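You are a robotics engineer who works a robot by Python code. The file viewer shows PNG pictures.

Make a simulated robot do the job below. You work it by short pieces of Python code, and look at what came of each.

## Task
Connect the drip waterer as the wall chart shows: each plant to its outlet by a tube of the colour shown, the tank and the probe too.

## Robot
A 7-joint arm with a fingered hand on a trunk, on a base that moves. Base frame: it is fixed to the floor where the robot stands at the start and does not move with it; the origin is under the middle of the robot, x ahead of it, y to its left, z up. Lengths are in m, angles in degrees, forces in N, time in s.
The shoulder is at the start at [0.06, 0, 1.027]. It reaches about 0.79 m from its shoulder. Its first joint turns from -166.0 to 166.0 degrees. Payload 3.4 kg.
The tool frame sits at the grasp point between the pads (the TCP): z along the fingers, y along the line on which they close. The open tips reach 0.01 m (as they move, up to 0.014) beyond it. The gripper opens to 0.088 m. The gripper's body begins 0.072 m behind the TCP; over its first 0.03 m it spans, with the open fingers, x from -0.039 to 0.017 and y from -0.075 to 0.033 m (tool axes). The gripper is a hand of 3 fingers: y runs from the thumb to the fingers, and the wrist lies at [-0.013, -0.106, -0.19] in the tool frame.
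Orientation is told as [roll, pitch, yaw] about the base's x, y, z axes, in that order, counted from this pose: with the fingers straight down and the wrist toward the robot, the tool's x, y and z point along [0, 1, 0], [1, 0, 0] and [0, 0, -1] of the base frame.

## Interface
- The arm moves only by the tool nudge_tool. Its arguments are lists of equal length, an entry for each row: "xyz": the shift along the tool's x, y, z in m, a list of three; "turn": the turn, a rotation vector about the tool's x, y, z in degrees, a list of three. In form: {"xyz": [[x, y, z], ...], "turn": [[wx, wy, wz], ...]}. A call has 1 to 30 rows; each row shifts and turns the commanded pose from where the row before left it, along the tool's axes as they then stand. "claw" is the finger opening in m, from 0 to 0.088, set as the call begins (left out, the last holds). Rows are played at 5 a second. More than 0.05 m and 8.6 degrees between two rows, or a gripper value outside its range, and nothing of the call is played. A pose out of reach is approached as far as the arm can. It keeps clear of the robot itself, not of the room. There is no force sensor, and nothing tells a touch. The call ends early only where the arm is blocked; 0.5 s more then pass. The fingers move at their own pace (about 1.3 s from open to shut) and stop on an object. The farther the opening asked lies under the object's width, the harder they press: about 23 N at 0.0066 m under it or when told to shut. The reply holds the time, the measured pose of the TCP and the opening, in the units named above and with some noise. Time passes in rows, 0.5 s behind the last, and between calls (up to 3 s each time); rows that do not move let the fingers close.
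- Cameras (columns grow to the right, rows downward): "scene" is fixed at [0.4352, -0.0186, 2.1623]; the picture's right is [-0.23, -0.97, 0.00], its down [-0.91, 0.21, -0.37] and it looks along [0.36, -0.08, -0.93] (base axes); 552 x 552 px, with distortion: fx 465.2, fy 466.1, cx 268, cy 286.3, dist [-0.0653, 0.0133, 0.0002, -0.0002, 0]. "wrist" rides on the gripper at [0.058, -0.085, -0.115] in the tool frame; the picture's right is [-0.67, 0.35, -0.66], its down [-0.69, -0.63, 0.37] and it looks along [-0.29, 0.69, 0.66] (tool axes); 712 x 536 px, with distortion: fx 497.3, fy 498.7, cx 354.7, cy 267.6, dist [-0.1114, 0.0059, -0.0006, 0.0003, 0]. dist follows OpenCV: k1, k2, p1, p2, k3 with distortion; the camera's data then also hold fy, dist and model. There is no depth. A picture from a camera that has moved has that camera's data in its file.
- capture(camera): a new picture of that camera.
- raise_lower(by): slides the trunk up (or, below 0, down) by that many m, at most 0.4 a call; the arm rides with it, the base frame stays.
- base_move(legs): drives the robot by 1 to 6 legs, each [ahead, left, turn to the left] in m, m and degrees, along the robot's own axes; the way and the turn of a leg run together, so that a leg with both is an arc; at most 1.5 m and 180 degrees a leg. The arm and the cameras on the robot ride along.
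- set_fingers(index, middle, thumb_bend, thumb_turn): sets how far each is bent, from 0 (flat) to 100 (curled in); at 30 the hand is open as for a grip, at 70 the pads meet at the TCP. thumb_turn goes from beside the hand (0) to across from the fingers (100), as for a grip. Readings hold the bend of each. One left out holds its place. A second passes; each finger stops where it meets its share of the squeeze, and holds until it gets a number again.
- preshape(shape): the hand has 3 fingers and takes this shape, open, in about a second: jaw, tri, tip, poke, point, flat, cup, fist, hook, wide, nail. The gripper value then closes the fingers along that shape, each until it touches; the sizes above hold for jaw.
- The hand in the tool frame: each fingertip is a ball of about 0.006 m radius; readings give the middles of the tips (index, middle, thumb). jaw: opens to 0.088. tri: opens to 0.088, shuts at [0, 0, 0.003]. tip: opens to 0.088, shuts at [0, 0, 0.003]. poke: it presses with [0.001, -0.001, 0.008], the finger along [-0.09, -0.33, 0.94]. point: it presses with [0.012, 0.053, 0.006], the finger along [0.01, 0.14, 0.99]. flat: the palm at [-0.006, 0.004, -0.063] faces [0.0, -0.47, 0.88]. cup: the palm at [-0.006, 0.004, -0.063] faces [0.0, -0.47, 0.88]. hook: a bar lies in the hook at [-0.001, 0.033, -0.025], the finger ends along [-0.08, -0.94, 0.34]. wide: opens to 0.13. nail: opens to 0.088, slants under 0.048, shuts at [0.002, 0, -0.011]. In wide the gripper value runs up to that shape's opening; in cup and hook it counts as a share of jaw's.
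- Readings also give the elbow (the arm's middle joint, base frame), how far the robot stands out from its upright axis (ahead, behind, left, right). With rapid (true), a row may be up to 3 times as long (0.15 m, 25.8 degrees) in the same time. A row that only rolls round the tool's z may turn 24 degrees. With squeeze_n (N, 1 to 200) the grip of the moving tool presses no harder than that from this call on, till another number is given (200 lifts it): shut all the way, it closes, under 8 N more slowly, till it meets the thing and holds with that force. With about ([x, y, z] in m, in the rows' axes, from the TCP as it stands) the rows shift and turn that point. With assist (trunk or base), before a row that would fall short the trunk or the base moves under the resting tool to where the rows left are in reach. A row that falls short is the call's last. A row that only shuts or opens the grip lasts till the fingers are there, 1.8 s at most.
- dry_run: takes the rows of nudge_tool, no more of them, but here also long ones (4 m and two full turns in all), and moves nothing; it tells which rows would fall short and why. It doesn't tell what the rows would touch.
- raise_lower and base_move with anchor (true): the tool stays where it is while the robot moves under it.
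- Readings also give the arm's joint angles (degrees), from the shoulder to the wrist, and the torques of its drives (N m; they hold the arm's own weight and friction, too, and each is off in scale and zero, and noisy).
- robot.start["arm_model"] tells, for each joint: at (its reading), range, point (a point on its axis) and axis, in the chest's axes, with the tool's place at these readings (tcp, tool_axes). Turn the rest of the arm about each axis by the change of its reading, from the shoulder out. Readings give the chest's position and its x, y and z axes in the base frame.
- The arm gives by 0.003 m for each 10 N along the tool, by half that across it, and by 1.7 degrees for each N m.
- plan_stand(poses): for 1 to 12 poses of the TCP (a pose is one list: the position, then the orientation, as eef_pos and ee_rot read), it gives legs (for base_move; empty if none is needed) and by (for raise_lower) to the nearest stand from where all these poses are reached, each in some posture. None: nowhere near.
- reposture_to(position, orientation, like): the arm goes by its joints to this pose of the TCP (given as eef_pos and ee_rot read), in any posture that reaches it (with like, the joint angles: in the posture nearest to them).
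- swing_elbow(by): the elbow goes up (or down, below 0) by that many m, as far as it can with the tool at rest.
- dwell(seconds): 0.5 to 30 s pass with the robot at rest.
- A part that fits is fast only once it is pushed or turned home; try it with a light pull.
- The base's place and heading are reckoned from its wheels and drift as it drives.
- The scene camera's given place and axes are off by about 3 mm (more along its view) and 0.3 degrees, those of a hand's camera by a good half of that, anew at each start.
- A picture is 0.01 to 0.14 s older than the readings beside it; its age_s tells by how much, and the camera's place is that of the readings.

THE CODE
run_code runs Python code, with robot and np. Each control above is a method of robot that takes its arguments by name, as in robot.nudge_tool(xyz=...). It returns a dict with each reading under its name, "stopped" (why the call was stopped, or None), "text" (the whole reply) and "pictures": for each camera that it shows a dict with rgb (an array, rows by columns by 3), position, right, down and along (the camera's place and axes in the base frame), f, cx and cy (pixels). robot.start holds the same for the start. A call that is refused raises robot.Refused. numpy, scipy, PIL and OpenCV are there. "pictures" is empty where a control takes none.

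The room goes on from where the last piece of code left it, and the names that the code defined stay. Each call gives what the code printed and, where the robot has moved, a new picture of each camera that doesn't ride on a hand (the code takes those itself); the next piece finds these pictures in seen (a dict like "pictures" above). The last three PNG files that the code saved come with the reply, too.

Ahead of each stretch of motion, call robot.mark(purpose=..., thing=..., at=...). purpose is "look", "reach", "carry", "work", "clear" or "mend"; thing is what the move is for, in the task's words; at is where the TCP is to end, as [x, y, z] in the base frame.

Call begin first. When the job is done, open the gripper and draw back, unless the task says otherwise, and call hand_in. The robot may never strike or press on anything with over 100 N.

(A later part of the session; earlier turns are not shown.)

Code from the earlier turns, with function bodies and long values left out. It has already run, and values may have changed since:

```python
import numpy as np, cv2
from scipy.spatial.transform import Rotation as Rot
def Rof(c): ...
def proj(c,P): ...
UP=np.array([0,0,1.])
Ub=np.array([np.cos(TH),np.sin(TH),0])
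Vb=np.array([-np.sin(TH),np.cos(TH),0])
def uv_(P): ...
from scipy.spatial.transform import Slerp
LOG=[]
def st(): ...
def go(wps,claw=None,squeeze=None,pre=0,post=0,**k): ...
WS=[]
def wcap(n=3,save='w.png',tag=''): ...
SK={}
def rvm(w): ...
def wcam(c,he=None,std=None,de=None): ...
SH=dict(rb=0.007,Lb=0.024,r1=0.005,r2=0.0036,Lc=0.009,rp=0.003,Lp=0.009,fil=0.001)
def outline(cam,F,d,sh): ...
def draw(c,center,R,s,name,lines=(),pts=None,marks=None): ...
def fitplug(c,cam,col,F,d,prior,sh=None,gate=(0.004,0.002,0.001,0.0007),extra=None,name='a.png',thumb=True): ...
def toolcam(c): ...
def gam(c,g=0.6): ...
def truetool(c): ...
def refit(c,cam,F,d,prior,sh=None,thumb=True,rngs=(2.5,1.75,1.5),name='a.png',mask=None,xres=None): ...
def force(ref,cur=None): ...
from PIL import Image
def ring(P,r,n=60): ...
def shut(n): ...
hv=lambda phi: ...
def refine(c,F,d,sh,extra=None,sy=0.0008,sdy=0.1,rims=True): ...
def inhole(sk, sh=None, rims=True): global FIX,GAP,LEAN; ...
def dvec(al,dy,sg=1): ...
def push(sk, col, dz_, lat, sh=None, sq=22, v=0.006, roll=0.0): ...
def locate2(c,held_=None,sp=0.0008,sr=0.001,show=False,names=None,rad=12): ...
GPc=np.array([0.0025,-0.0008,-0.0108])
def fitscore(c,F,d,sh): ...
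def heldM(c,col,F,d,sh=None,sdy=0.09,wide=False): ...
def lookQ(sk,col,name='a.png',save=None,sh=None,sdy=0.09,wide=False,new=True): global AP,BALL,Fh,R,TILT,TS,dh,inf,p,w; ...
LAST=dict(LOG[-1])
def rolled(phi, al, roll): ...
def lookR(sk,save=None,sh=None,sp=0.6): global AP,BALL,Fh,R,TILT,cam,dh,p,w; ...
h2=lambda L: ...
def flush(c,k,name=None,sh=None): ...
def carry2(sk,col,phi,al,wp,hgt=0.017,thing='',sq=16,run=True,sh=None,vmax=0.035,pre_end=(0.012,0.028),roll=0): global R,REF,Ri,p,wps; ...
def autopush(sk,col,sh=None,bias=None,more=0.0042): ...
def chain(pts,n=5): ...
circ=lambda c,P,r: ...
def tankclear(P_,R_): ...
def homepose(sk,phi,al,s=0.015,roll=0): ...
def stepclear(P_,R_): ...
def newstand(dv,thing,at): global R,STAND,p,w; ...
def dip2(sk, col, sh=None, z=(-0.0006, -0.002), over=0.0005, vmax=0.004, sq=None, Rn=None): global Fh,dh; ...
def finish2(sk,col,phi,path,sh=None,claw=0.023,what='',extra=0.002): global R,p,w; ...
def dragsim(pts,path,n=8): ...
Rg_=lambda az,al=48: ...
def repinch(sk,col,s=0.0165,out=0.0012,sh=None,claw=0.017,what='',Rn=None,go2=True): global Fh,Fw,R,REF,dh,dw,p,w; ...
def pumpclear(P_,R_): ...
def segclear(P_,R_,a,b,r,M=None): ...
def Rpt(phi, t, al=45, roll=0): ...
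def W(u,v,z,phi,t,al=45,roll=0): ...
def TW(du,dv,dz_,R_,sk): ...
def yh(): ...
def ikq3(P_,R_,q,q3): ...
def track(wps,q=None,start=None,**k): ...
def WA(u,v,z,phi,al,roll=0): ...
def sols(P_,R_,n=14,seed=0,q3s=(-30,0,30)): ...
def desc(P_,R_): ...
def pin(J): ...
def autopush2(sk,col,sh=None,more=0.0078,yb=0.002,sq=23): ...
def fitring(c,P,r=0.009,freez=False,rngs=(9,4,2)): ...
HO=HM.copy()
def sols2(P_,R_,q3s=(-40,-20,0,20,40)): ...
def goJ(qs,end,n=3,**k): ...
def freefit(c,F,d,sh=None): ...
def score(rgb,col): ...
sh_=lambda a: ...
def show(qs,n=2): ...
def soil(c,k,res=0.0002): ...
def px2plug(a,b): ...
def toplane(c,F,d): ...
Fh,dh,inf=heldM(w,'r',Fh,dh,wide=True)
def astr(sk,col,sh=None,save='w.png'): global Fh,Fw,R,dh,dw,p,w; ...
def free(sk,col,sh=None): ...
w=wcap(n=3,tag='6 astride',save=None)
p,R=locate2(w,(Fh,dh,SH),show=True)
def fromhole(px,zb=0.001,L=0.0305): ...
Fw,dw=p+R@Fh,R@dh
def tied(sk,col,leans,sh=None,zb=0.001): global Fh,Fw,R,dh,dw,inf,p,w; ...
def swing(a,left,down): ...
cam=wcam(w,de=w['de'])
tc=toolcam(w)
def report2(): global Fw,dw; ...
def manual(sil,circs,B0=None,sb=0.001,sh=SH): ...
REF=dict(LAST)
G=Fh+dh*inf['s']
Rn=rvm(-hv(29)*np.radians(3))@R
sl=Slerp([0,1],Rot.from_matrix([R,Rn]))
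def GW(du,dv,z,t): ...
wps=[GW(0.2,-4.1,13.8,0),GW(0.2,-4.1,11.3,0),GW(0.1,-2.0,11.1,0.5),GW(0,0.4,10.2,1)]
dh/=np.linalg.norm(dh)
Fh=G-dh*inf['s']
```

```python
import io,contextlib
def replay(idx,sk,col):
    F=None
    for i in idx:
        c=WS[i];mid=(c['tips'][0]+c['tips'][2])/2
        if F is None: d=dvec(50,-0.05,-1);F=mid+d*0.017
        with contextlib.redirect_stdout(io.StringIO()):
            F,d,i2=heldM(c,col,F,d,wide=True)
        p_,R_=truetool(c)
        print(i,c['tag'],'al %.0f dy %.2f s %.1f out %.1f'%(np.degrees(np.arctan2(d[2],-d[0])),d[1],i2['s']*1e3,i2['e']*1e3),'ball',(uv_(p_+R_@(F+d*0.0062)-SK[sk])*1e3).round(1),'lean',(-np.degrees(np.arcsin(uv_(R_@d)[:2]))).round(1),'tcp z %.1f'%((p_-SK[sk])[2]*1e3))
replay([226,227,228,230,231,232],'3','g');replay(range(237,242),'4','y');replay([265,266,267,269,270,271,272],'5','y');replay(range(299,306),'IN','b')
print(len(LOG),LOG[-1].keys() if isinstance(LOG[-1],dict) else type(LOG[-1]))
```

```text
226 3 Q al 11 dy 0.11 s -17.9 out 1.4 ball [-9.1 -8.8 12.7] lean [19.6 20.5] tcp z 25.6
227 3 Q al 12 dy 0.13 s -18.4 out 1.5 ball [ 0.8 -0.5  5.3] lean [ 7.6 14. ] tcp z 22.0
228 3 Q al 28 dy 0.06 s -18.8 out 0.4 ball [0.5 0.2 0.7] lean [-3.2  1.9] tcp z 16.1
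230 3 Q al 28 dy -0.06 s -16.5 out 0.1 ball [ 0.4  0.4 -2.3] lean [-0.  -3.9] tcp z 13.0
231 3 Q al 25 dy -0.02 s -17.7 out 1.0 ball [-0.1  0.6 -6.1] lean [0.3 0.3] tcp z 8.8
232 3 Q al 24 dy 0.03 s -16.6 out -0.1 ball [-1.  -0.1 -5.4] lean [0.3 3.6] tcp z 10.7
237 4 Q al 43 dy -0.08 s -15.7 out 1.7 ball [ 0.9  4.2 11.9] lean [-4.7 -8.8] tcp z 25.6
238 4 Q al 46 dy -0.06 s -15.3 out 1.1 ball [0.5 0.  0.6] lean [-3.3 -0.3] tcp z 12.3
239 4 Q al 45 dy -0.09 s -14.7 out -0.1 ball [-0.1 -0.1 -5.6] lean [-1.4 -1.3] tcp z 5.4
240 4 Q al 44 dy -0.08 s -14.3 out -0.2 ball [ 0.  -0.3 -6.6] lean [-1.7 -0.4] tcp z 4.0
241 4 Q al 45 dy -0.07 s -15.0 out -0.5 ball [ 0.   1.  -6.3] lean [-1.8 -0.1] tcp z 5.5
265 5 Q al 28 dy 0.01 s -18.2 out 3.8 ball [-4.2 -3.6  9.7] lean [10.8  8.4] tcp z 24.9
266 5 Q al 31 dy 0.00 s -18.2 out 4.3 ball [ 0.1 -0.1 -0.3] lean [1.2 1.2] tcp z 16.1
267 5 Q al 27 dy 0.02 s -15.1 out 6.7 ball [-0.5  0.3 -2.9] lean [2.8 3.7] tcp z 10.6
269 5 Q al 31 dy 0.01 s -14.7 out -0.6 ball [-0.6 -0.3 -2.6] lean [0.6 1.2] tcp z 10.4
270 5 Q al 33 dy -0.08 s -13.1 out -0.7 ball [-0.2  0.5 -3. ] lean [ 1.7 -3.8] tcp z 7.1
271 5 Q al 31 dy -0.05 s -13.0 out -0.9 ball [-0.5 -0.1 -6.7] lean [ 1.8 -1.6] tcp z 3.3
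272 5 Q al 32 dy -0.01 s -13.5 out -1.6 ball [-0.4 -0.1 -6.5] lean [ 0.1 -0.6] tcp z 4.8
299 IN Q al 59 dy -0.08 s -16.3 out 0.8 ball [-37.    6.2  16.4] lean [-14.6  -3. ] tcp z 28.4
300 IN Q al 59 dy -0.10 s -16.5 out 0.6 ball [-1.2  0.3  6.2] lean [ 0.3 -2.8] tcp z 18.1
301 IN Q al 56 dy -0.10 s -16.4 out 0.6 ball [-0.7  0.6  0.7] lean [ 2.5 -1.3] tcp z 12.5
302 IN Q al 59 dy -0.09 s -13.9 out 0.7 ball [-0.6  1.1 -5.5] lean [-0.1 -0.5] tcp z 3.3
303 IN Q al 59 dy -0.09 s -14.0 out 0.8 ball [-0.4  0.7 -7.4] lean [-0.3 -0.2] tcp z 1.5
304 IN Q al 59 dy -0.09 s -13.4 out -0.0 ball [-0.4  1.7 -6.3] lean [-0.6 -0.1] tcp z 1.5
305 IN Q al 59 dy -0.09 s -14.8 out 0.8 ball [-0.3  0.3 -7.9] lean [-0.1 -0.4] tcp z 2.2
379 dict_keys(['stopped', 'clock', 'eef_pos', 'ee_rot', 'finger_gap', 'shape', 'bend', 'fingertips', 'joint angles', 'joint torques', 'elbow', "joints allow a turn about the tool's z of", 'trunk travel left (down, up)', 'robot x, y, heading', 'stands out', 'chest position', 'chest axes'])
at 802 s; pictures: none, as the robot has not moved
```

```python
h=hv(29);y=np.cross(h,UP);B_=SK['6']+UP*0.0015
M1=rvm(-np.cross(UP,h)*np.radians(8))@rvm(h*np.radians(8));rel=UP*0.0012+y*0.0008
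R1=M1@R;p1=B_+M1@(p-B_)+rel
a1=-(M1@R@dh);print('lean h,y',np.degrees(np.arcsin([a1@h,a1@y])))
a2=UP+h*np.tan(np.radians(-15))+y*np.tan(np.radians(21));a2/=np.linalg.norm(a2)
n2=y-a2*(y@a2);n2/=np.linalg.norm(n2);o2=np.cross(a2,n2);o2*=np.sign(o2@h)
Io=np.array([0.0025,0.0136,-0.0108])
R2=R1;I2=B_+a2*(0.0062+0.008)+n2*0.0112-o2*0.0005;p2=I2-R2@Io+rel
R3=rvm(h*np.radians(10))@R1;I3=B_+a2*(0.0062+0.0172)+n2*0.0112-o2*0.0005;p3=I3-R3@Io+rel
for P_,R_ in ((p,R),(p1,R1),(p2,R2),(p3,R3)): print(desc(P_,R_),uv_(P_-p)*1e3,(R_.T@-a2).round(2))
print(track([(p1,R1),(p2,R2),(p3,R3)],start=(p,R),vmax=0.003,wmax=4)[::2].round())
```

```text
lean h,y [-13.3968  17.2143]
pos [ 0.907 -0.341  0.932] phi 30 roll 6 plugdown 79 cam [ 0.869 -0.252  1.039] tank 0.234 pump 0.004 [0. 0. 0.] [-0.1  -0.44  0.89]
pos [ 0.907 -0.344  0.933] phi 30 roll -2 plugdown 68 cam [ 0.862 -0.276  1.053] tank 0.264 pump 0.006 [ 0.4209 -0.5486  1.3989] [-0.25 -0.32  0.91]
pos [ 0.905 -0.345  0.932] phi 30 roll -2 plugdown 68 cam [ 0.86  -0.278  1.053] tank 0.266 pump 0.006 [-1.0122 -2.1894  0.7716] [-0.25 -0.32  0.91]
pos [ 0.905 -0.349  0.943] phi 30 roll -12 plugdown 59 cam [ 0.871 -0.301  1.076] tank 0.290 pump 0.014 [-2.1679 -4.7096 11.6794] [-0.28 -0.15  0.95]
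[[-13.  49.  10.  78. 108. -45. -45.   0.]
 [-10.  46.  10.  81. 108. -39. -41.   0.]
 [ -8.  45.  11.  84. 108. -34. -40.   0.]
 [ -3.  45.  16.  83. 116. -33. -48.   0.]
 [  0.  44.  19.  82. 120. -34. -52.   0.]]
at 802 s; pictures: none, as the robot has not moved
```

```python
robot.mark(purpose='mend',thing='regrip the red plug at outlet 6',at=list(map(float,p3)))
go([(p1,R1)],start=(p,R),vmax=0.003,wmax=5,post=0)
go([(p2,R2),(p3,R3)],start=(p1,R1),vmax=0.003,wmax=4,claw=0.0135,pre=1,post=1);st()
def loose(sk,col,cands,sh=None):
    # free fit of a plug between the open fingers; cands: (lean u, lean v, ball u, ball v)
    global w,p,R,Fh,dh,Fw,dw,inf,cam,tc
    sh=sh or SH;w=wcap(n=2,tag=sk+' astride',save='w.png');p,R=locate2(w);cam=wcam(w,de=w['de']);tc=toolcam(w);out=[];lb=sh['Lp']-sh['rp']
    for a,b,bu,bv in cands:
        B_=SK[sk]+UP*0.0015+(Ub*bu+Vb*bv)*1e-3;d=-(UP+Ub*np.tan(np.radians(a))+Vb*np.tan(np.radians(b)));d/=np.linalg.norm(d);F1,d1=R.T@(B_-d*lb-p),R.T@d
        try:
            pri=lambda F,d:(p+R@(F+d*lb)-B_)/np.array([0.003,0.003,0.0007])
            F1,d1,i1=fitplug(w,tc,col,F1,d1,pri,gate=(0.005,0.003,0.0015,0.001),name=None,sh=sh)
            F1,d1,i1=refit(w,tc,F1,d1,pri,rngs=(3,2),sh=sh,name=None);F1,d1,i1=refine(w,F1,d1,sh,pri,sy=0.02,sdy=1.0);out.append((fitscore(w,F1,d1,sh),F1,d1,i1))
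        except Exception as e: print(e)
    out.sort(key=lambda a:-a[0]);sc,Fh,dh,inf=out[0];print([int(o[0]) for o in out]);report2()
    draw(gam(w,0.7),proj(tc,Fh-dh*0.008),70,5,'a.png',list(outline(tc,Fh,dh,sh))+[proj(cam,ring(SK[sk],0.009))])
loose('6','r',[(-3,-25,0,0),(-10,-28,0,0),(0,-32,0,4),(5,-20,0,3),(-3,-38,2,6)])
```

```text
t 806.9 uvz [ 0.9068 -0.3456  0.9308] rpy [30.9, 11.6, -50.6] gap 0.0139 q [0.9, 44.4, 19.3, 81.8, 119.8, -34.0, -52.5] elb [ 0.5161 -0.432   1.252 ]
   tips [[0.0012, 0.0123, -0.0107], [-0.0087, -0.0033, -0.0392], [0.0018, -0.013, -0.0118]] bend [72.0, 93.0, 50.0, 100.0] tq [0.97, -12.77, 0.72, -4.29, -0.3, 0.32, 0.03]
[54, 53, 53, 50, 48]
ball [-0.2 -1.6  1.3] lean [ -7.1 -20. ] s -14.8 out -0.5 score 54.83924912817486
  s -14.8 dist 11.3 h,y [ 0.5 11. ]
  s -14.9 dist 14.0 h,y [  0.5 -13.6]
at 807 s; pictures: scene, w.png, a.png
```

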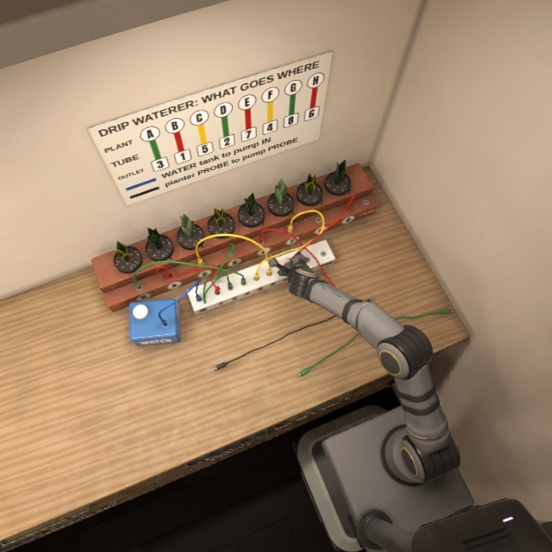

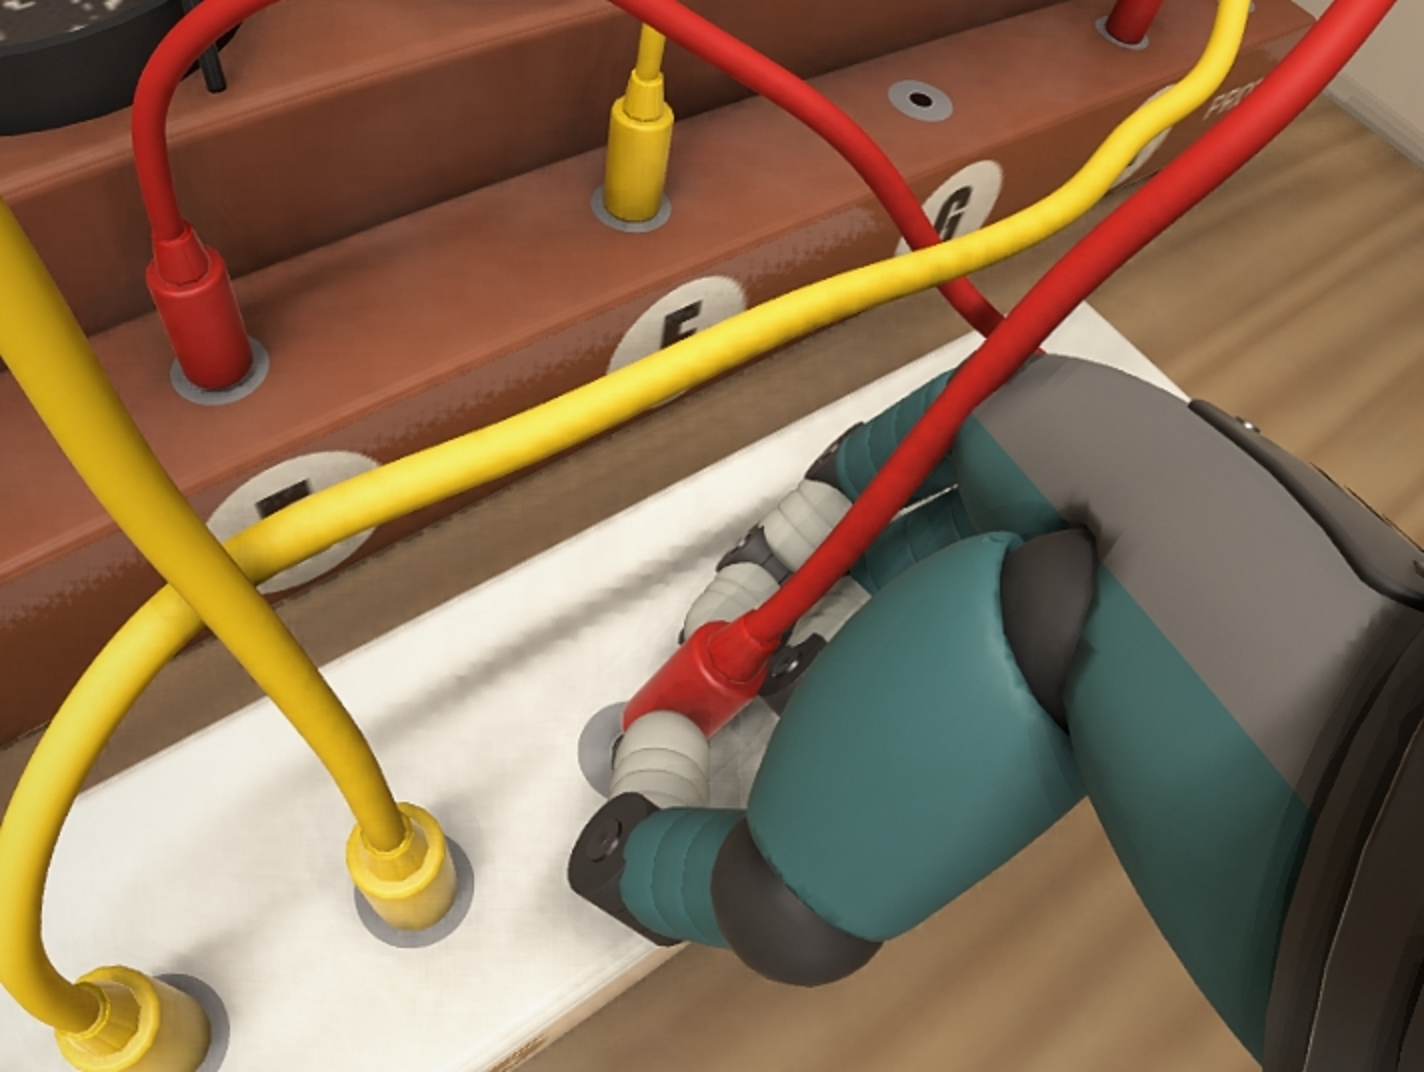

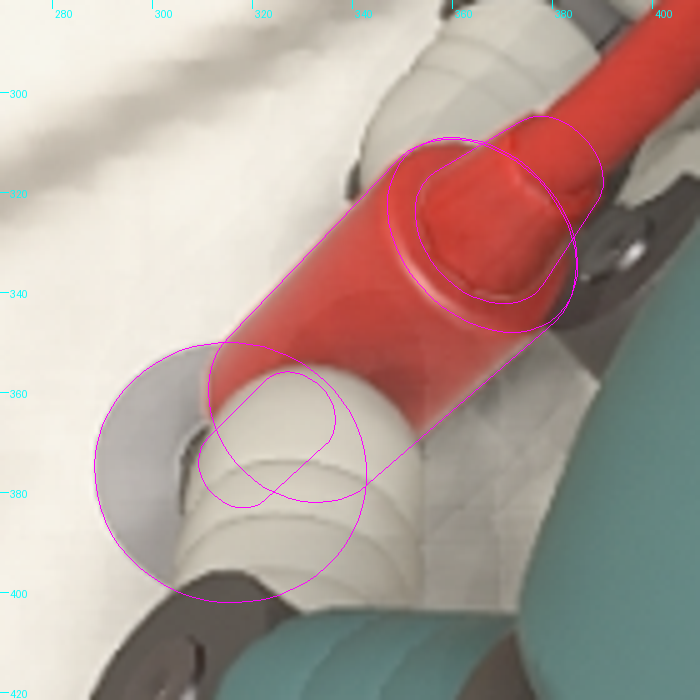

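```python
shut(14);st();free('6','r')
```

```text
t 808.1 uvz [ 0.9067 -0.3459  0.9308] rpy [30.9, 11.5, -50.6] gap 0.0092 q [0.8, 44.3, 19.3, 81.9, 119.8, -34.0, -52.5] elb [ 0.5161 -0.432   1.252 ]
   tips [[0.003, 0.0099, -0.0092], [-0.0081, -0.003, -0.0457], [0.0028, -0.0118, -0.0117]] bend [73.0, 97.0, 50.0, 100.0] tq [1.15, -12.54, 1.1, -4.78, -0.2, 0.31, -0.04]
held al 75.9 dy -0.061 s -14.1 out -1.6 n 41 med 0.06 scores [37, 35, 35, 33, 33, 33] x idx 3.0 thumb 2.8
   sd [0.2 0.2 0.2] tip-sock [-0.1  0.6 -0.5] ball [-0.5 -0.4  2. ] tilt [ 7.2 21.2] axis at pinch [-3.  -7.7 20.8] t 808.1
   in hole: gap 6.8 lean [ -7.3 -20.3] fix [3.  8.4] {'n': 50, 'med': 0.11, 'dl': np.float64(-0.11)}
  s -13.6 dist 10.4 h,y [ 2.1 10. ]
  s -14.6 dist 11.7 h,y [  1.  -11.2]
at 808 s; pictures: scene, w.png, a.png
```

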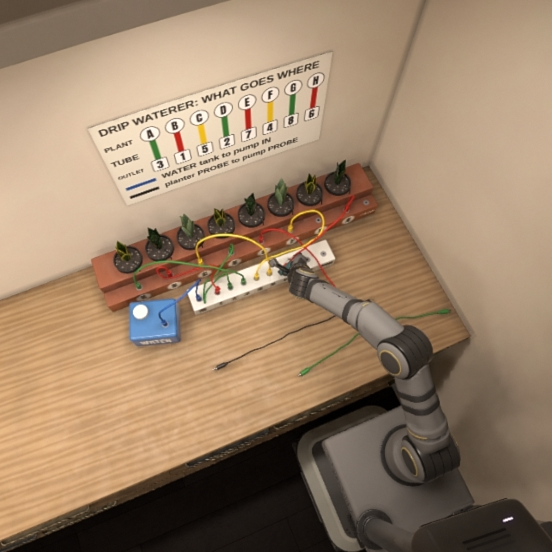

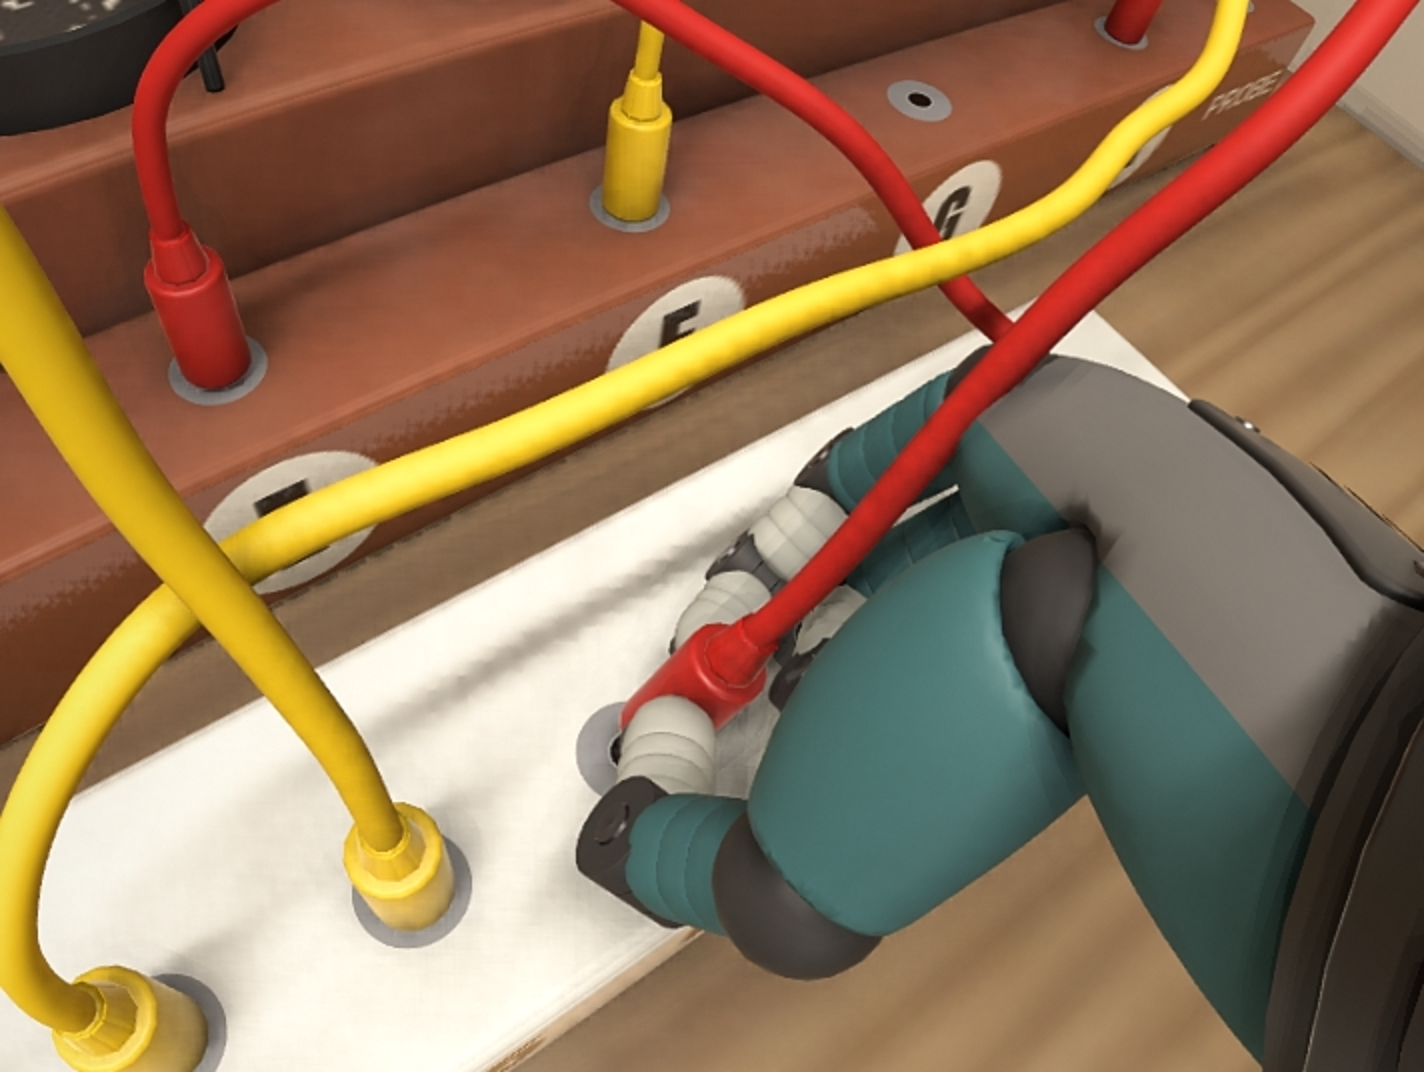

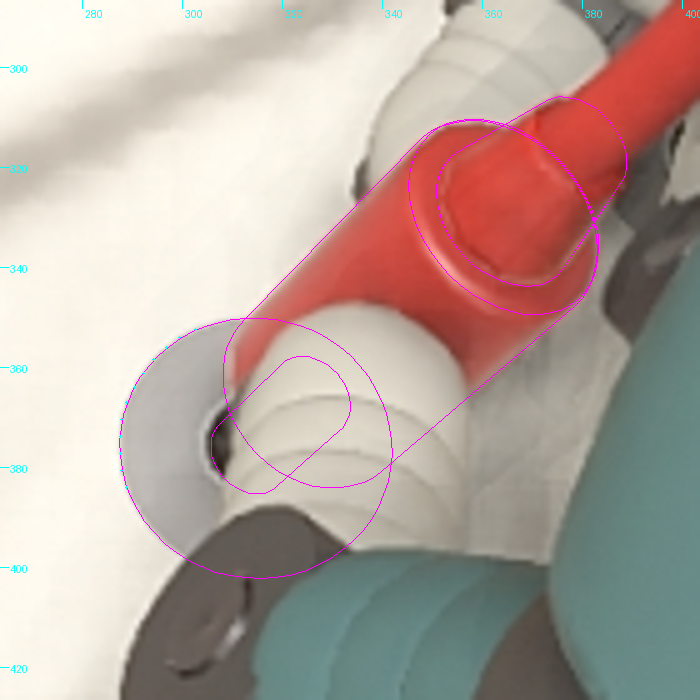

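```python
Rn=rolled(29,70,3.5);P_,R_=SK['6']+UP*0.014-Rn@GPc,Rn;print(desc(P_,R_),segclear(P_,R_,(0.9075,-0.3023,0.92),(0.9075,-0.3023,0.952),0.0065),segclear(P_,R_,(0.9075,-0.3023,0.952),(0.915,-0.295,1.06),0.003));print(track([(P_,R_)],start=(p,R))[-1].round())
robot.mark(purpose='work',thing='red tube into outlet 6',at=list(map(float,P_)))
REF=dict(LAST);dip2('6','r',z=(0.002,-0.0012),over=0.0004,vmax=0.004,Rn=Rn);st()
```

```text
pos [ 0.907 -0.342  0.934] phi 29 roll 3 plugdown 84 cam [ 0.877 -0.254  1.046] tank 0.237 pump 0.007 0.0081 0.0155
[-10.  50.  14.  73. 112. -50. -53.   0.]
force [ 0.7 -0.5 -2.5]
held al 71.3 dy -0.076 s -14.5 out -1.0 n 48 med 0.21 scores [44, 43, 43, 42, 39, 38, 38, 3, 2] x idx 3.0 thumb 1.8
   sd [0.1 0.1 0.2] tip-sock [-0.4  0.9 -2.3] ball [-0.4  0.9  0.5] tilt [0.8 1.2] axis at pinch [-0.7  0.4 21.1] t 809.4
   in hole: gap 5.8 lean [-0.9 -1. ] fix [0.4 0.4] {'n': 53, 'med': 0.18, 'dl': np.float64(-0.11)}
t 809.4 uvz [ 0.9071 -0.3413  0.9307] rpy [19.9, -3.9, -51.3] gap 0.0092 q [-11.6, 49.5, 12.1, 72.7, 114.4, -49.8, -54.8] elb [ 0.5218 -0.3878  1.2272]
   tips [[0.003, 0.0099, -0.0092], [-0.0082, -0.0016, -0.0488], [0.0018, -0.0111, -0.0121]] bend [73.0, 100.0, 50.0, 100.0] tq [0.62, -10.91, 0.39, -3.82, -0.15, 0.23, 0.0]
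at 809 s; pictures: scene, a.png
```

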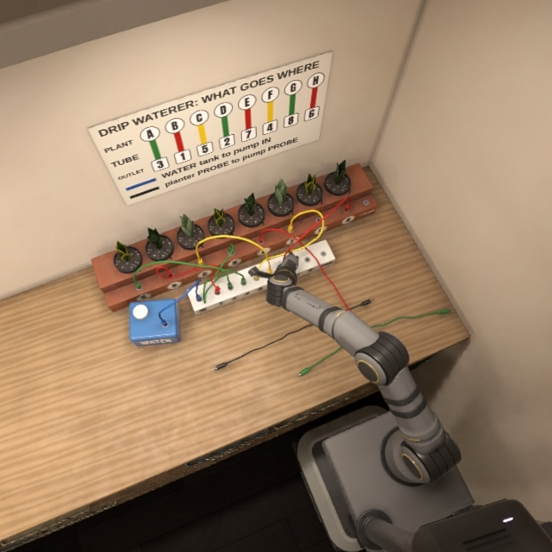

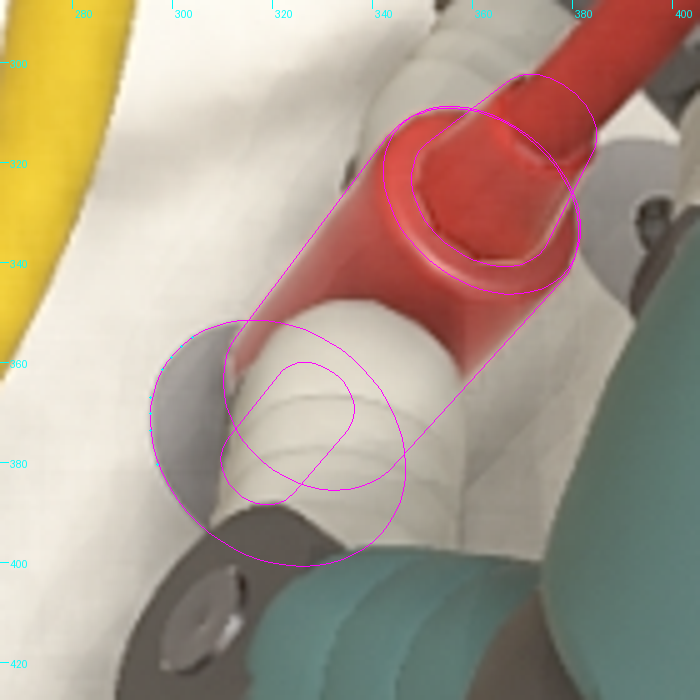

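```python
autopush2('6','r',more=0.0072,yb=0.0015)
```

```text
force [-0.6 -0.1 -6.9]
held al 70.1 dy -0.056 s -11.0 out -0.9 n 49 med 0.20 scores [46, 45, 44, 43, 43, 41] x idx 2.4 thumb 2.6
   sd [0.1 0.1 0.2] tip-sock [ 0.2  0.4 -8.4] ball [ 0.1  0.5 -5.6] tilt [ 0.5 -0.7] axis at pinch [ 0.   0.7 11.6] t 810.8
   in hole: gap 0.2 lean [-0.6  0.7] fix [ 0.1 -0.2] {'n': 49, 'med': 0.18, 'dl': np.float64(-0.12)}
t 810.8 uvz [ 0.9085 -0.3395  0.9198] rpy [20.1, -4.0, -51.3] gap 0.0091 q [-12.1, 50.9, 11.6, 72.5, 113.3, -49.4, -53.2] elb [ 0.5251 -0.3856  1.2218]
   tips [[0.0024, 0.0106, -0.0099], [-0.0082, -0.0016, -0.0488], [0.0026, -0.0101, -0.0126]] bend [73.0, 100.0, 50.0, 100.0] tq [0.36, -8.35, 0.69, -1.5, 0.43, 0.24, -0.12]
at 811 s; pictures: scene, a.png
```

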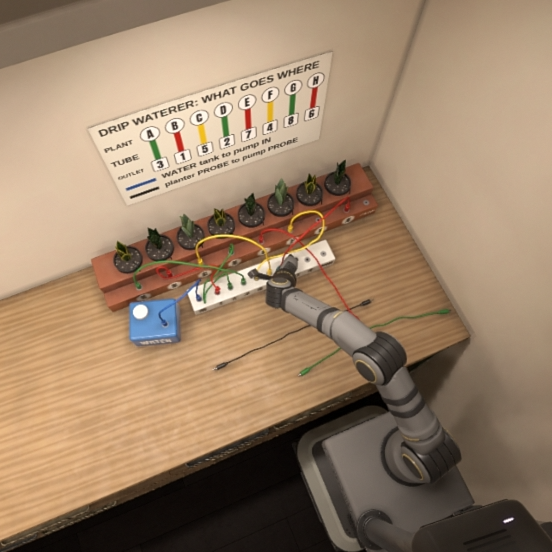

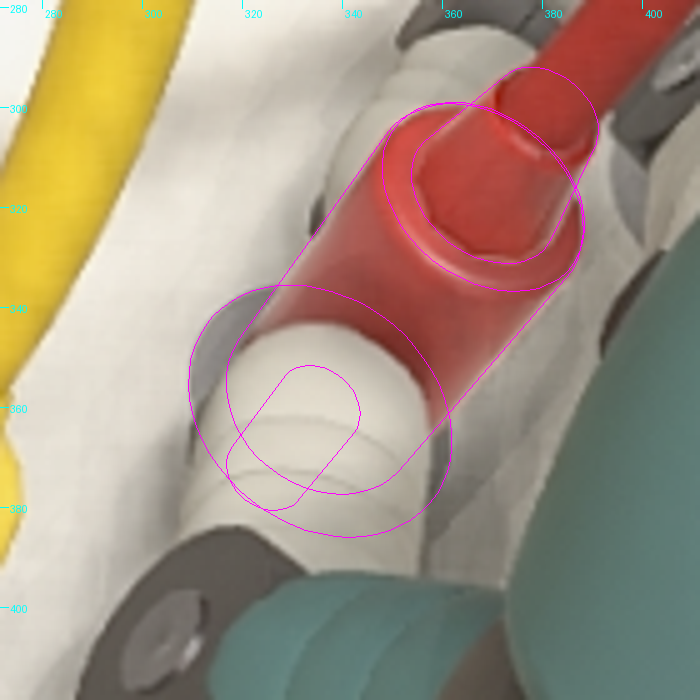

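```python
push('6','r',0.0025,np.zeros(3),sq=25);st();print(pumpclear(p,R)[0])
```

```text
force [ 0.8  1.  -9.1]
held al 69.2 dy -0.058 s -11.0 out -0.8 n 50 med 0.14 scores [50, 50, 50, 48, 46, 44] x idx 2.4 thumb 2.6
   sd [0.1 0.1 0.2] tip-sock [ 0.2  0.4 -9.7] ball [ 0.2  0.5 -6.9] tilt [-0.3 -0.9] axis at pinch [ 0.3  0.8 10.3] t 811.8
   in hole: gap -1.1 lean [0.4 1.1] fix [-0.1 -0.3] {'n': 50, 'med': 0.16, 'dl': np.float64(-0.1)}
t 811.8 uvz [ 0.9085 -0.3407  0.9189] rpy [20.0, -4.2, -51.3] gap 0.0092 q [-12.2, 51.2, 11.5, 72.2, 113.2, -49.4, -53.0] elb [ 0.5256 -0.3857  1.2228]
   tips [[0.0024, 0.0106, -0.0099], [-0.0082, -0.0016, -0.0488], [0.0026, -0.0101, -0.0126]] bend [73.0, 100.0, 50.0, 100.0] tq [0.17, -7.32, 1.31, -1.21, 0.58, 0.6, -0.15]
0.0029
at 812 s; pictures: scene, a.png
```

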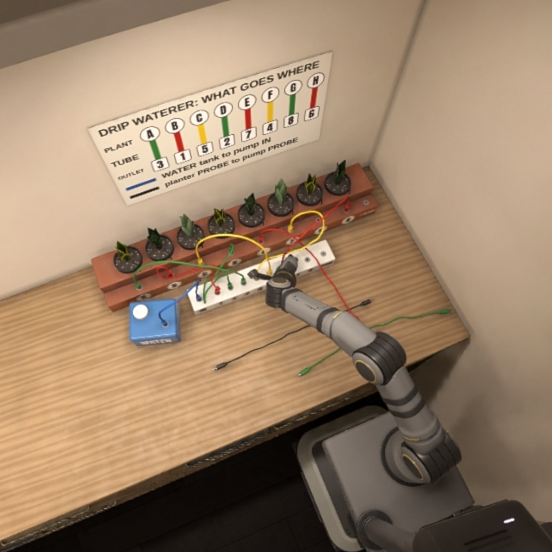

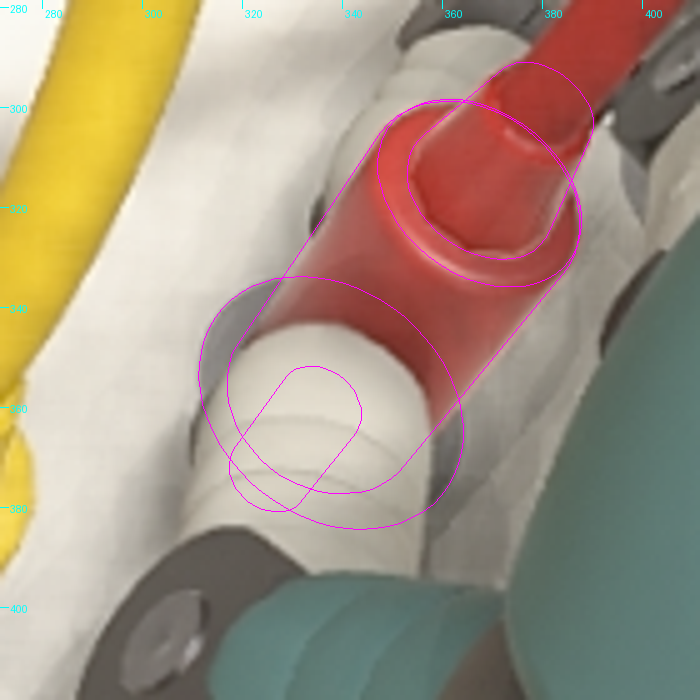

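```python
push('6','r',0.0018,np.zeros(3),sq=25);st();print(pumpclear(p,R)[0])
Image.fromarray(w['rgb']).resize((1424,1072),Image.BICUBIC).save('w.png')
for a in [(0.02,0.004,0),(0.05,0.02,0.0),(0.10,0.05,0.0)]:
    P_=p-hv(29)*a[0]+UP*a[1]+np.cross(UP,hv(29))*a[2];print(desc(P_,R),segclear(P_,R,(0.9075,-0.3023,0.92),(0.9075,-0.3023,0.952),0.0065,HO))
```

```text
force [  1.9   1.  -11. ]
held al 69.5 dy -0.056 s -10.2 out -0.6 n 53 med 0.12 scores [47, 42, 38, 36, 15, 9] x idx 2.4 thumb 1.8
   sd [0.1 0.1 0.2] tip-sock [ 0.1  0.6 -9.4] ball [ 0.1  0.7 -6.6] tilt [ 0.  -0.9] axis at pinch [0.1 0.9 9.7] t 812.4
   in hole: gap -0.9 lean [0.  1.3] fix [-0.  -0.3] {'n': 53, 'med': 0.15, 'dl': np.float64(-0.14)}
t 812.4 uvz [ 0.9086 -0.3408  0.9189] rpy [20.2, -4.1, -51.4] gap 0.0092 q [-12.2, 51.3, 11.5, 72.2, 113.2, -49.3, -53.0] elb [ 0.5256 -0.3857  1.2228]
   tips [[0.0024, 0.0106, -0.0099], [-0.0082, -0.0016, -0.0488], [0.0018, -0.0107, -0.0119]] bend [73.0, 100.0, 50.0, 100.0] tq [-0.15, -6.16, 1.09, -0.95, 0.66, 0.69, -0.11]
0.0029
pos [ 0.89  -0.349  0.934] phi 29 roll 4 plugdown 89 cam [ 0.859 -0.261  1.045] tank 0.247 pump 0.007 0.0266
pos [ 0.864 -0.364  0.95 ] phi 29 roll 4 plugdown 89 cam [ 0.833 -0.275  1.061] tank 0.272 pump 0.025 0.0565
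pos [ 0.82  -0.388  0.98 ] phi 29 roll 4 plugdown 89 cam [ 0.789 -0.3    1.091] tank 0.316 pump 0.073 0.1098
at 812 s; pictures: scene, a.png, w.png
```

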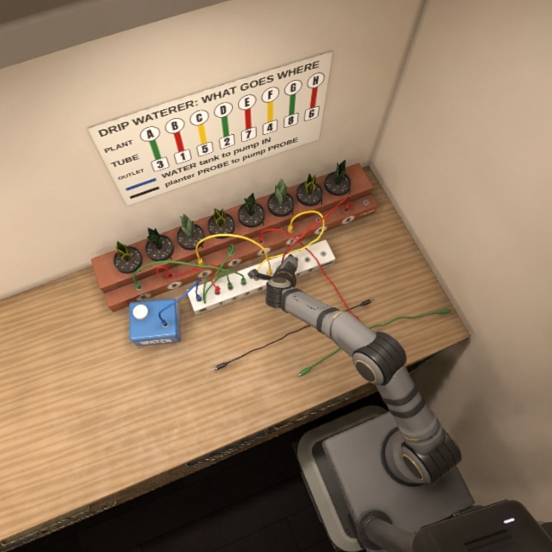

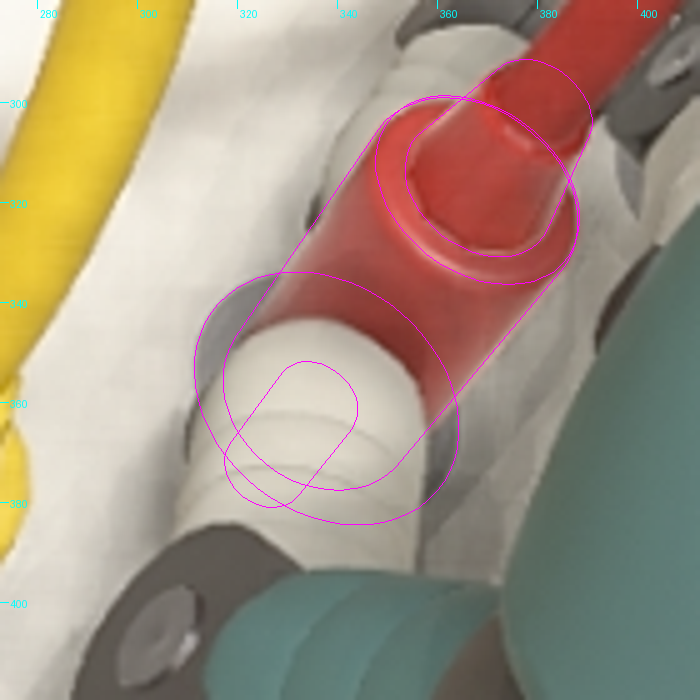

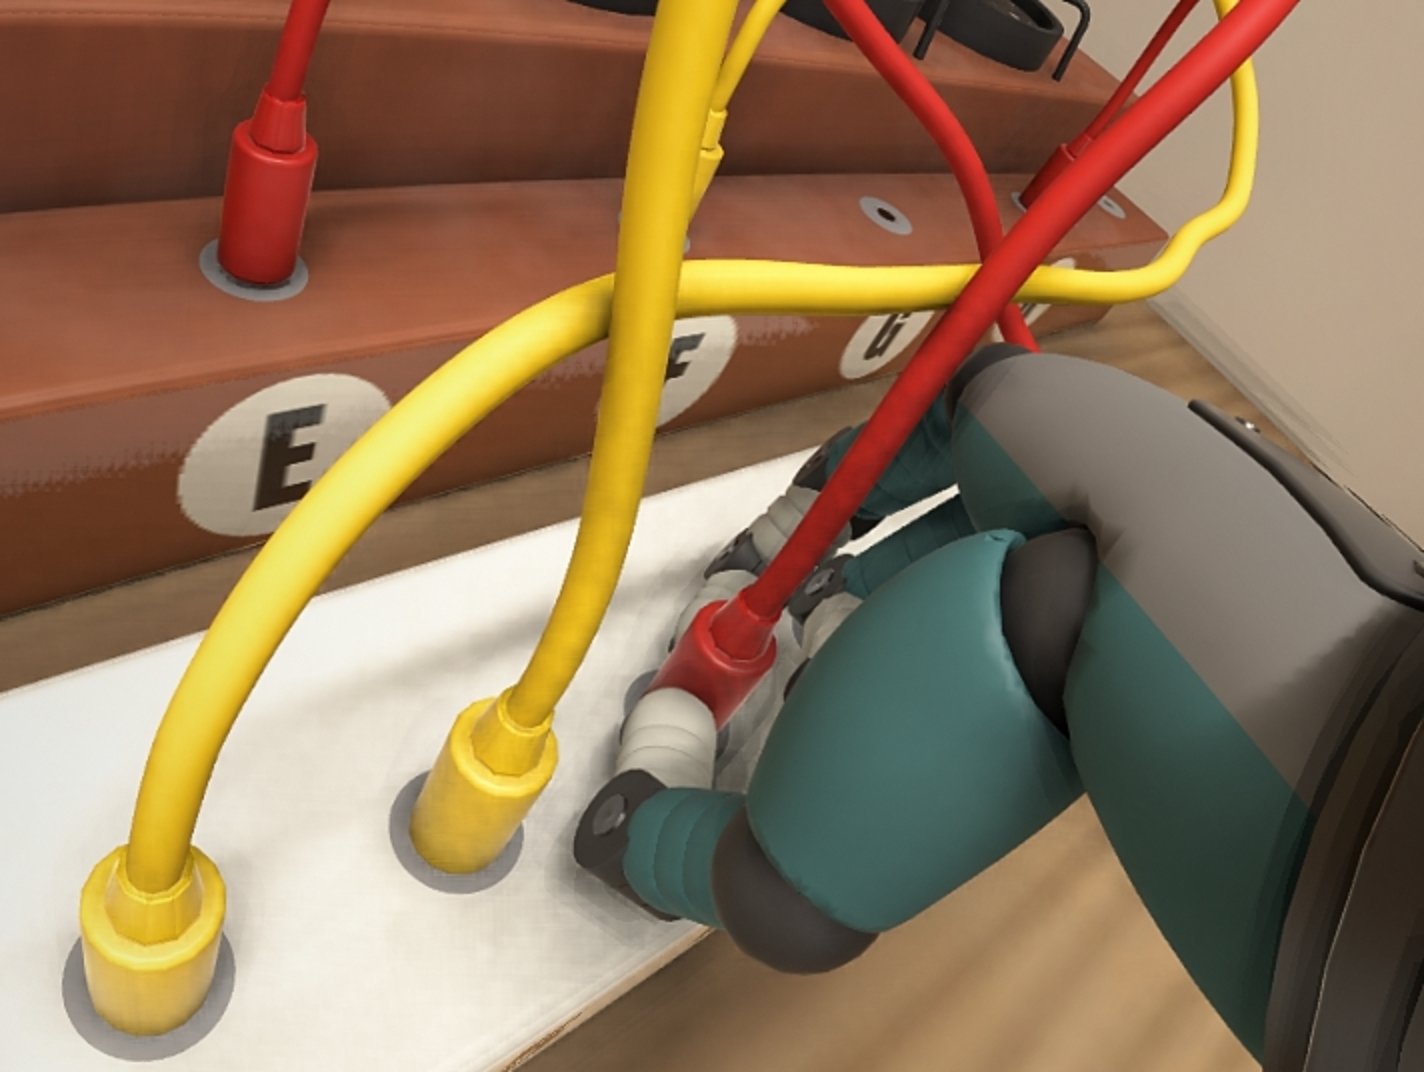

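```python
ok=finish2('6','r',29,[(0.02,0.004,0),(0.05,0.018,0.0),(0.085,0.04,0.0)],what='red tube at outlet 6',claw=0.018)
if ok:
    flush(w,'6');flush(w,'E',name='b.png')
Image.fromarray(w['rgb']).resize((1424,1072),Image.BICUBIC).save('w.png')
```

```text
pull [1.  1.7 1. ]
held al 68.7 dy -0.069 s -11.0 out -1.0 n 48 med 0.27 scores [42, 38, 35, 34, 19, 17] x idx 2.4 thumb 1.8
   sd [0.1 0.1 0.2] tip-sock [-0.6  0.7 -9.6] ball [-0.6  0.7 -6.8] tilt [-1.3 -0.6] axis at pinch [-0.2  0.9 10.4] t 813.3
   in hole: gap -0.9 lean [0.1 1.1] fix [-0.  -0.2] {'n': 50, 'med': 0.21, 'dl': np.float64(-0.13)}
t 816.1 uvz [ 0.8326 -0.3805  0.959 ] rpy [19.9, -3.8, -51.2] gap 0.0175 q [-8.2, 29.5, 11.2, 100.4, 111.2, -43.8, -47.0] elb [ 0.4656 -0.4078  1.2974]
   tips [[0.0015, 0.0149, -0.0102], [-0.0072, -0.0029, -0.0397], [0.0022, -0.016, -0.0113]] bend [72.0, 93.0, 50.0, 100.0] tq [1.56, -10.73, 0.4, -4.69, -0.28, -0.15, -0.04]
standing: gap -0.2 tilt [ 1.7 -3.2] rear [-0.5  1.4 24.1] 77 0.17 [0.29 0.09 0.38 0.58 0.37]
6 ring off [0. 0.] r 9.0 39 | gap -0.2 tilt [-0.3 -0.9] 44 0.17
Traceback (most recent call last):
  File "code499", line 3, in <module>
    flush(w,'6');flush(w,'E',name='b.png')
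                 ~~~~~^^^^^^^^^^^^^^^^^^^^
  File "code306", line 8, in flush
    E_,b,ok=edges(c,Pq,n_,2.0);X=onz(cam,E_[ok],P[2])[:,:2]-P[:2]
                                 ~~~^^^^^^^^^^^^^^^^^
  File "code2", line 23, in onz
    d=ray(c,uv); p=np.array(c['position'])
  File "code2", line 12, in ray
    n=cv2.undistortPointsIter(np.array(uv,float).reshape(-1,1,2),Kof(c),np.array(c['dist'],float),None,None,(3,50,1e-10)).reshape(-1,2)
      ~~~~~~~~~~~~~~~~~~~~~~~^^^^^^^^^^^^^^^^^^^^^^^^^^^^^^^^^^^^^^^^^^^^^^^^^^^^^^^^^^^^^^^^^^^^^^^^^^^^^^^^^^^^^^^^^^^^
cv2.error: OpenCV(4.12.0) /io/opencv/modules/calib3d/src/undistort.dispatch.cpp:347: error: (-215:Assertion failed) CV_IS_MAT(_src) && CV_IS_MAT(_dst) && (_src->rows == 1 || _src->cols == 1) && (_dst->rows == 1 || _dst->cols == 1) && _src->cols + _src->rows - 1 == _dst->rows + _dst->cols - 1 && (CV_MAT_TYPE(_src->type) == CV_32FC2 || CV_MAT_TYPE(_src->type) == CV_64FC2) && (CV_MAT_TYPE(_dst->type) == CV_32FC2 || CV_MAT_TYPE(_dst->type) == CV_64FC2) in function 'cvUndistortPointsInternal'
at 816 s; pictures: scene, w.png, a.png
```

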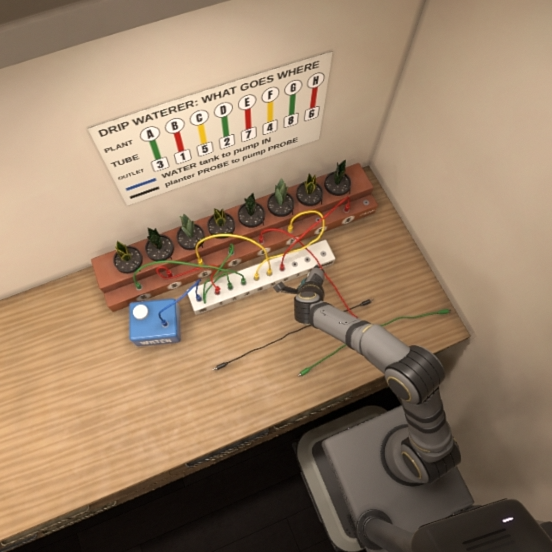

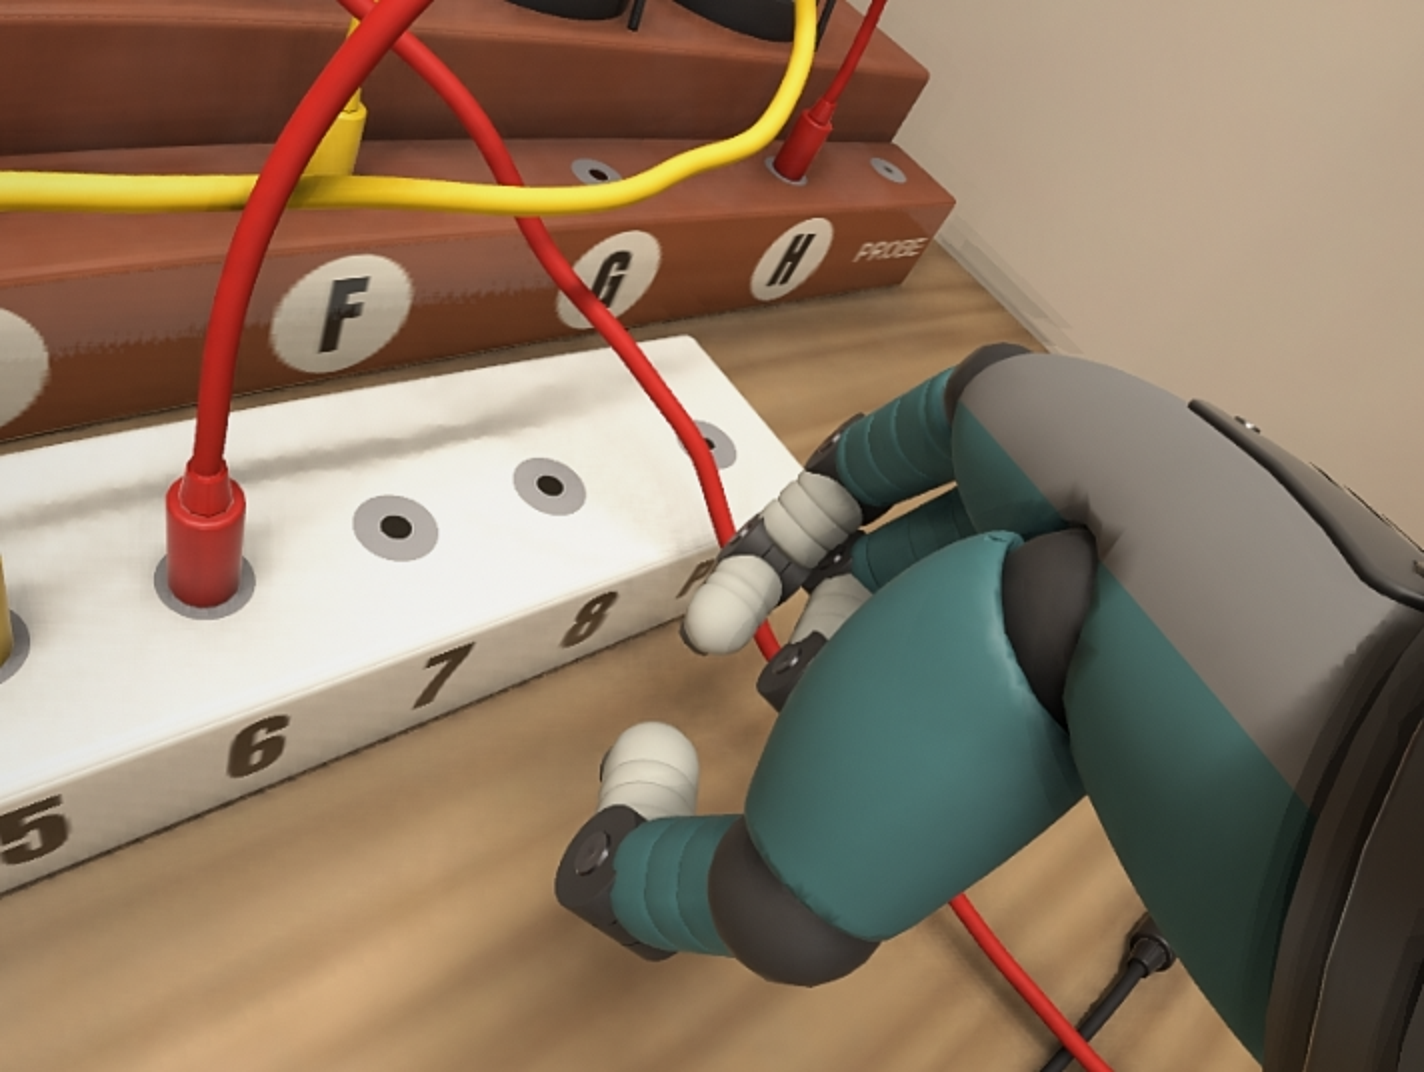

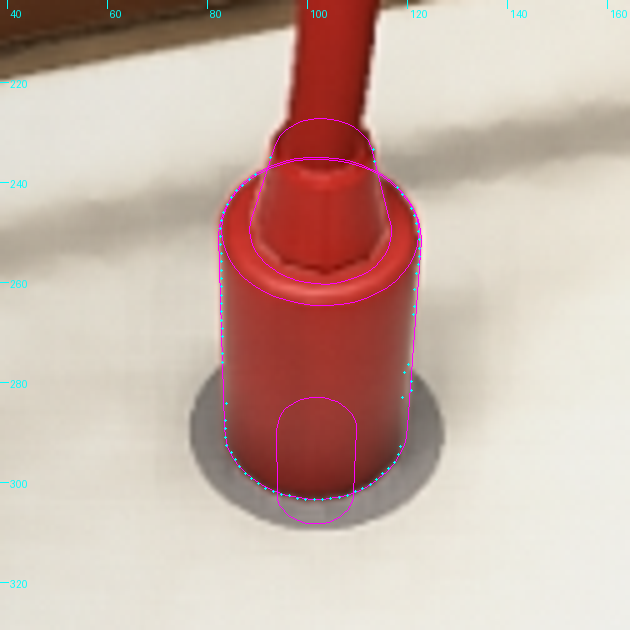

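```python
def crop(c,k,sz=34,zoom=9):
    cam=wcam(c,de=c['de']);u=proj(cam,SK[k]+UP*0.012);dist=np.linalg.norm(cam['position']-SK[k]);hs=0.024*497/dist
    x0,y0=u-hs;im=Image.fromarray(c['rgb']).transform((400,400),Image.EXTENT,(x0+.5,y0+.5,x0+.5+2*hs,y0+.5+2*hs),Image.BICUBIC)
    im=np.clip(255*(np.array(im)/255.)**0.75,0,255).astype(np.uint8).copy()
    for rr,z in ((0.009,0),(0.0064,0),(0.006,0.0241)):
        q=(proj(cam,ring(SK[k]+UP*z,rr))-[x0,y0])*200/hs
        for a in q[::3]: cv2.circle(im,(int(round(a[0])),int(round(a[1]))),1,(0,255,255),-1)
    return im
idx=[i for i,c in enumerate(WS) if 'de' in c and i>215 and (lambda u:20<u[0]<690 and 30<u[1]<520)(proj(wcam(c,de=c['de']),SK['E'])) and np.linalg.norm(wcam(c,de=c['de'])['position']-SK['E'])<0.24 and (SK['E']-wcam(c,de=c['de'])['position'])@Rof(wcam(c,de=c['de']))[:,2]>0.1]
print([(i,WS[i]['tag']) for i in idx])
sel=[223,228,240,271,idx[-14] ,idx[-10],idx[-3],idx[-1]]
ims=[crop(WS[i],'E') for i in sel];Image.fromarray(np.vstack([np.hstack(ims[:4]),np.hstack(ims[4:])])).save('a.png');print(sel)
```

```text
[(219, 'E Q'), (220, 'E Q'), (221, 'E Q'), (222, 'E Q'), (223, 'E clear'), (265, '5 Q'), (266, '5 Q'), (267, '5 Q'), (268, '5 astride'), (269, '5 Q'), (270, '5 Q'), (271, '5 Q'), (272, '5 Q'), (333, '6 Q'), (334, '6 Q'), (335, '6 Q'), (336, '6 astride'), (337, '6 astride'), (338, '6 Q'), (339, '6 Q'), (340, '6 astride'), (341, '6 astride'), (342, '6 astride'), (343, '6 Q'), (344, '6 Q'), (345, '6 Q'), (346, '6 astride'), (347, '6 Q'), (348, '6 Q'), (349, '6 Q'), (350, '6 Q'), (351, '6 Q'), (352, '6 Q')]
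[223, 228, 240, 271, 339, 343, 350, 352]
at 816 s; pictures: a.png
```

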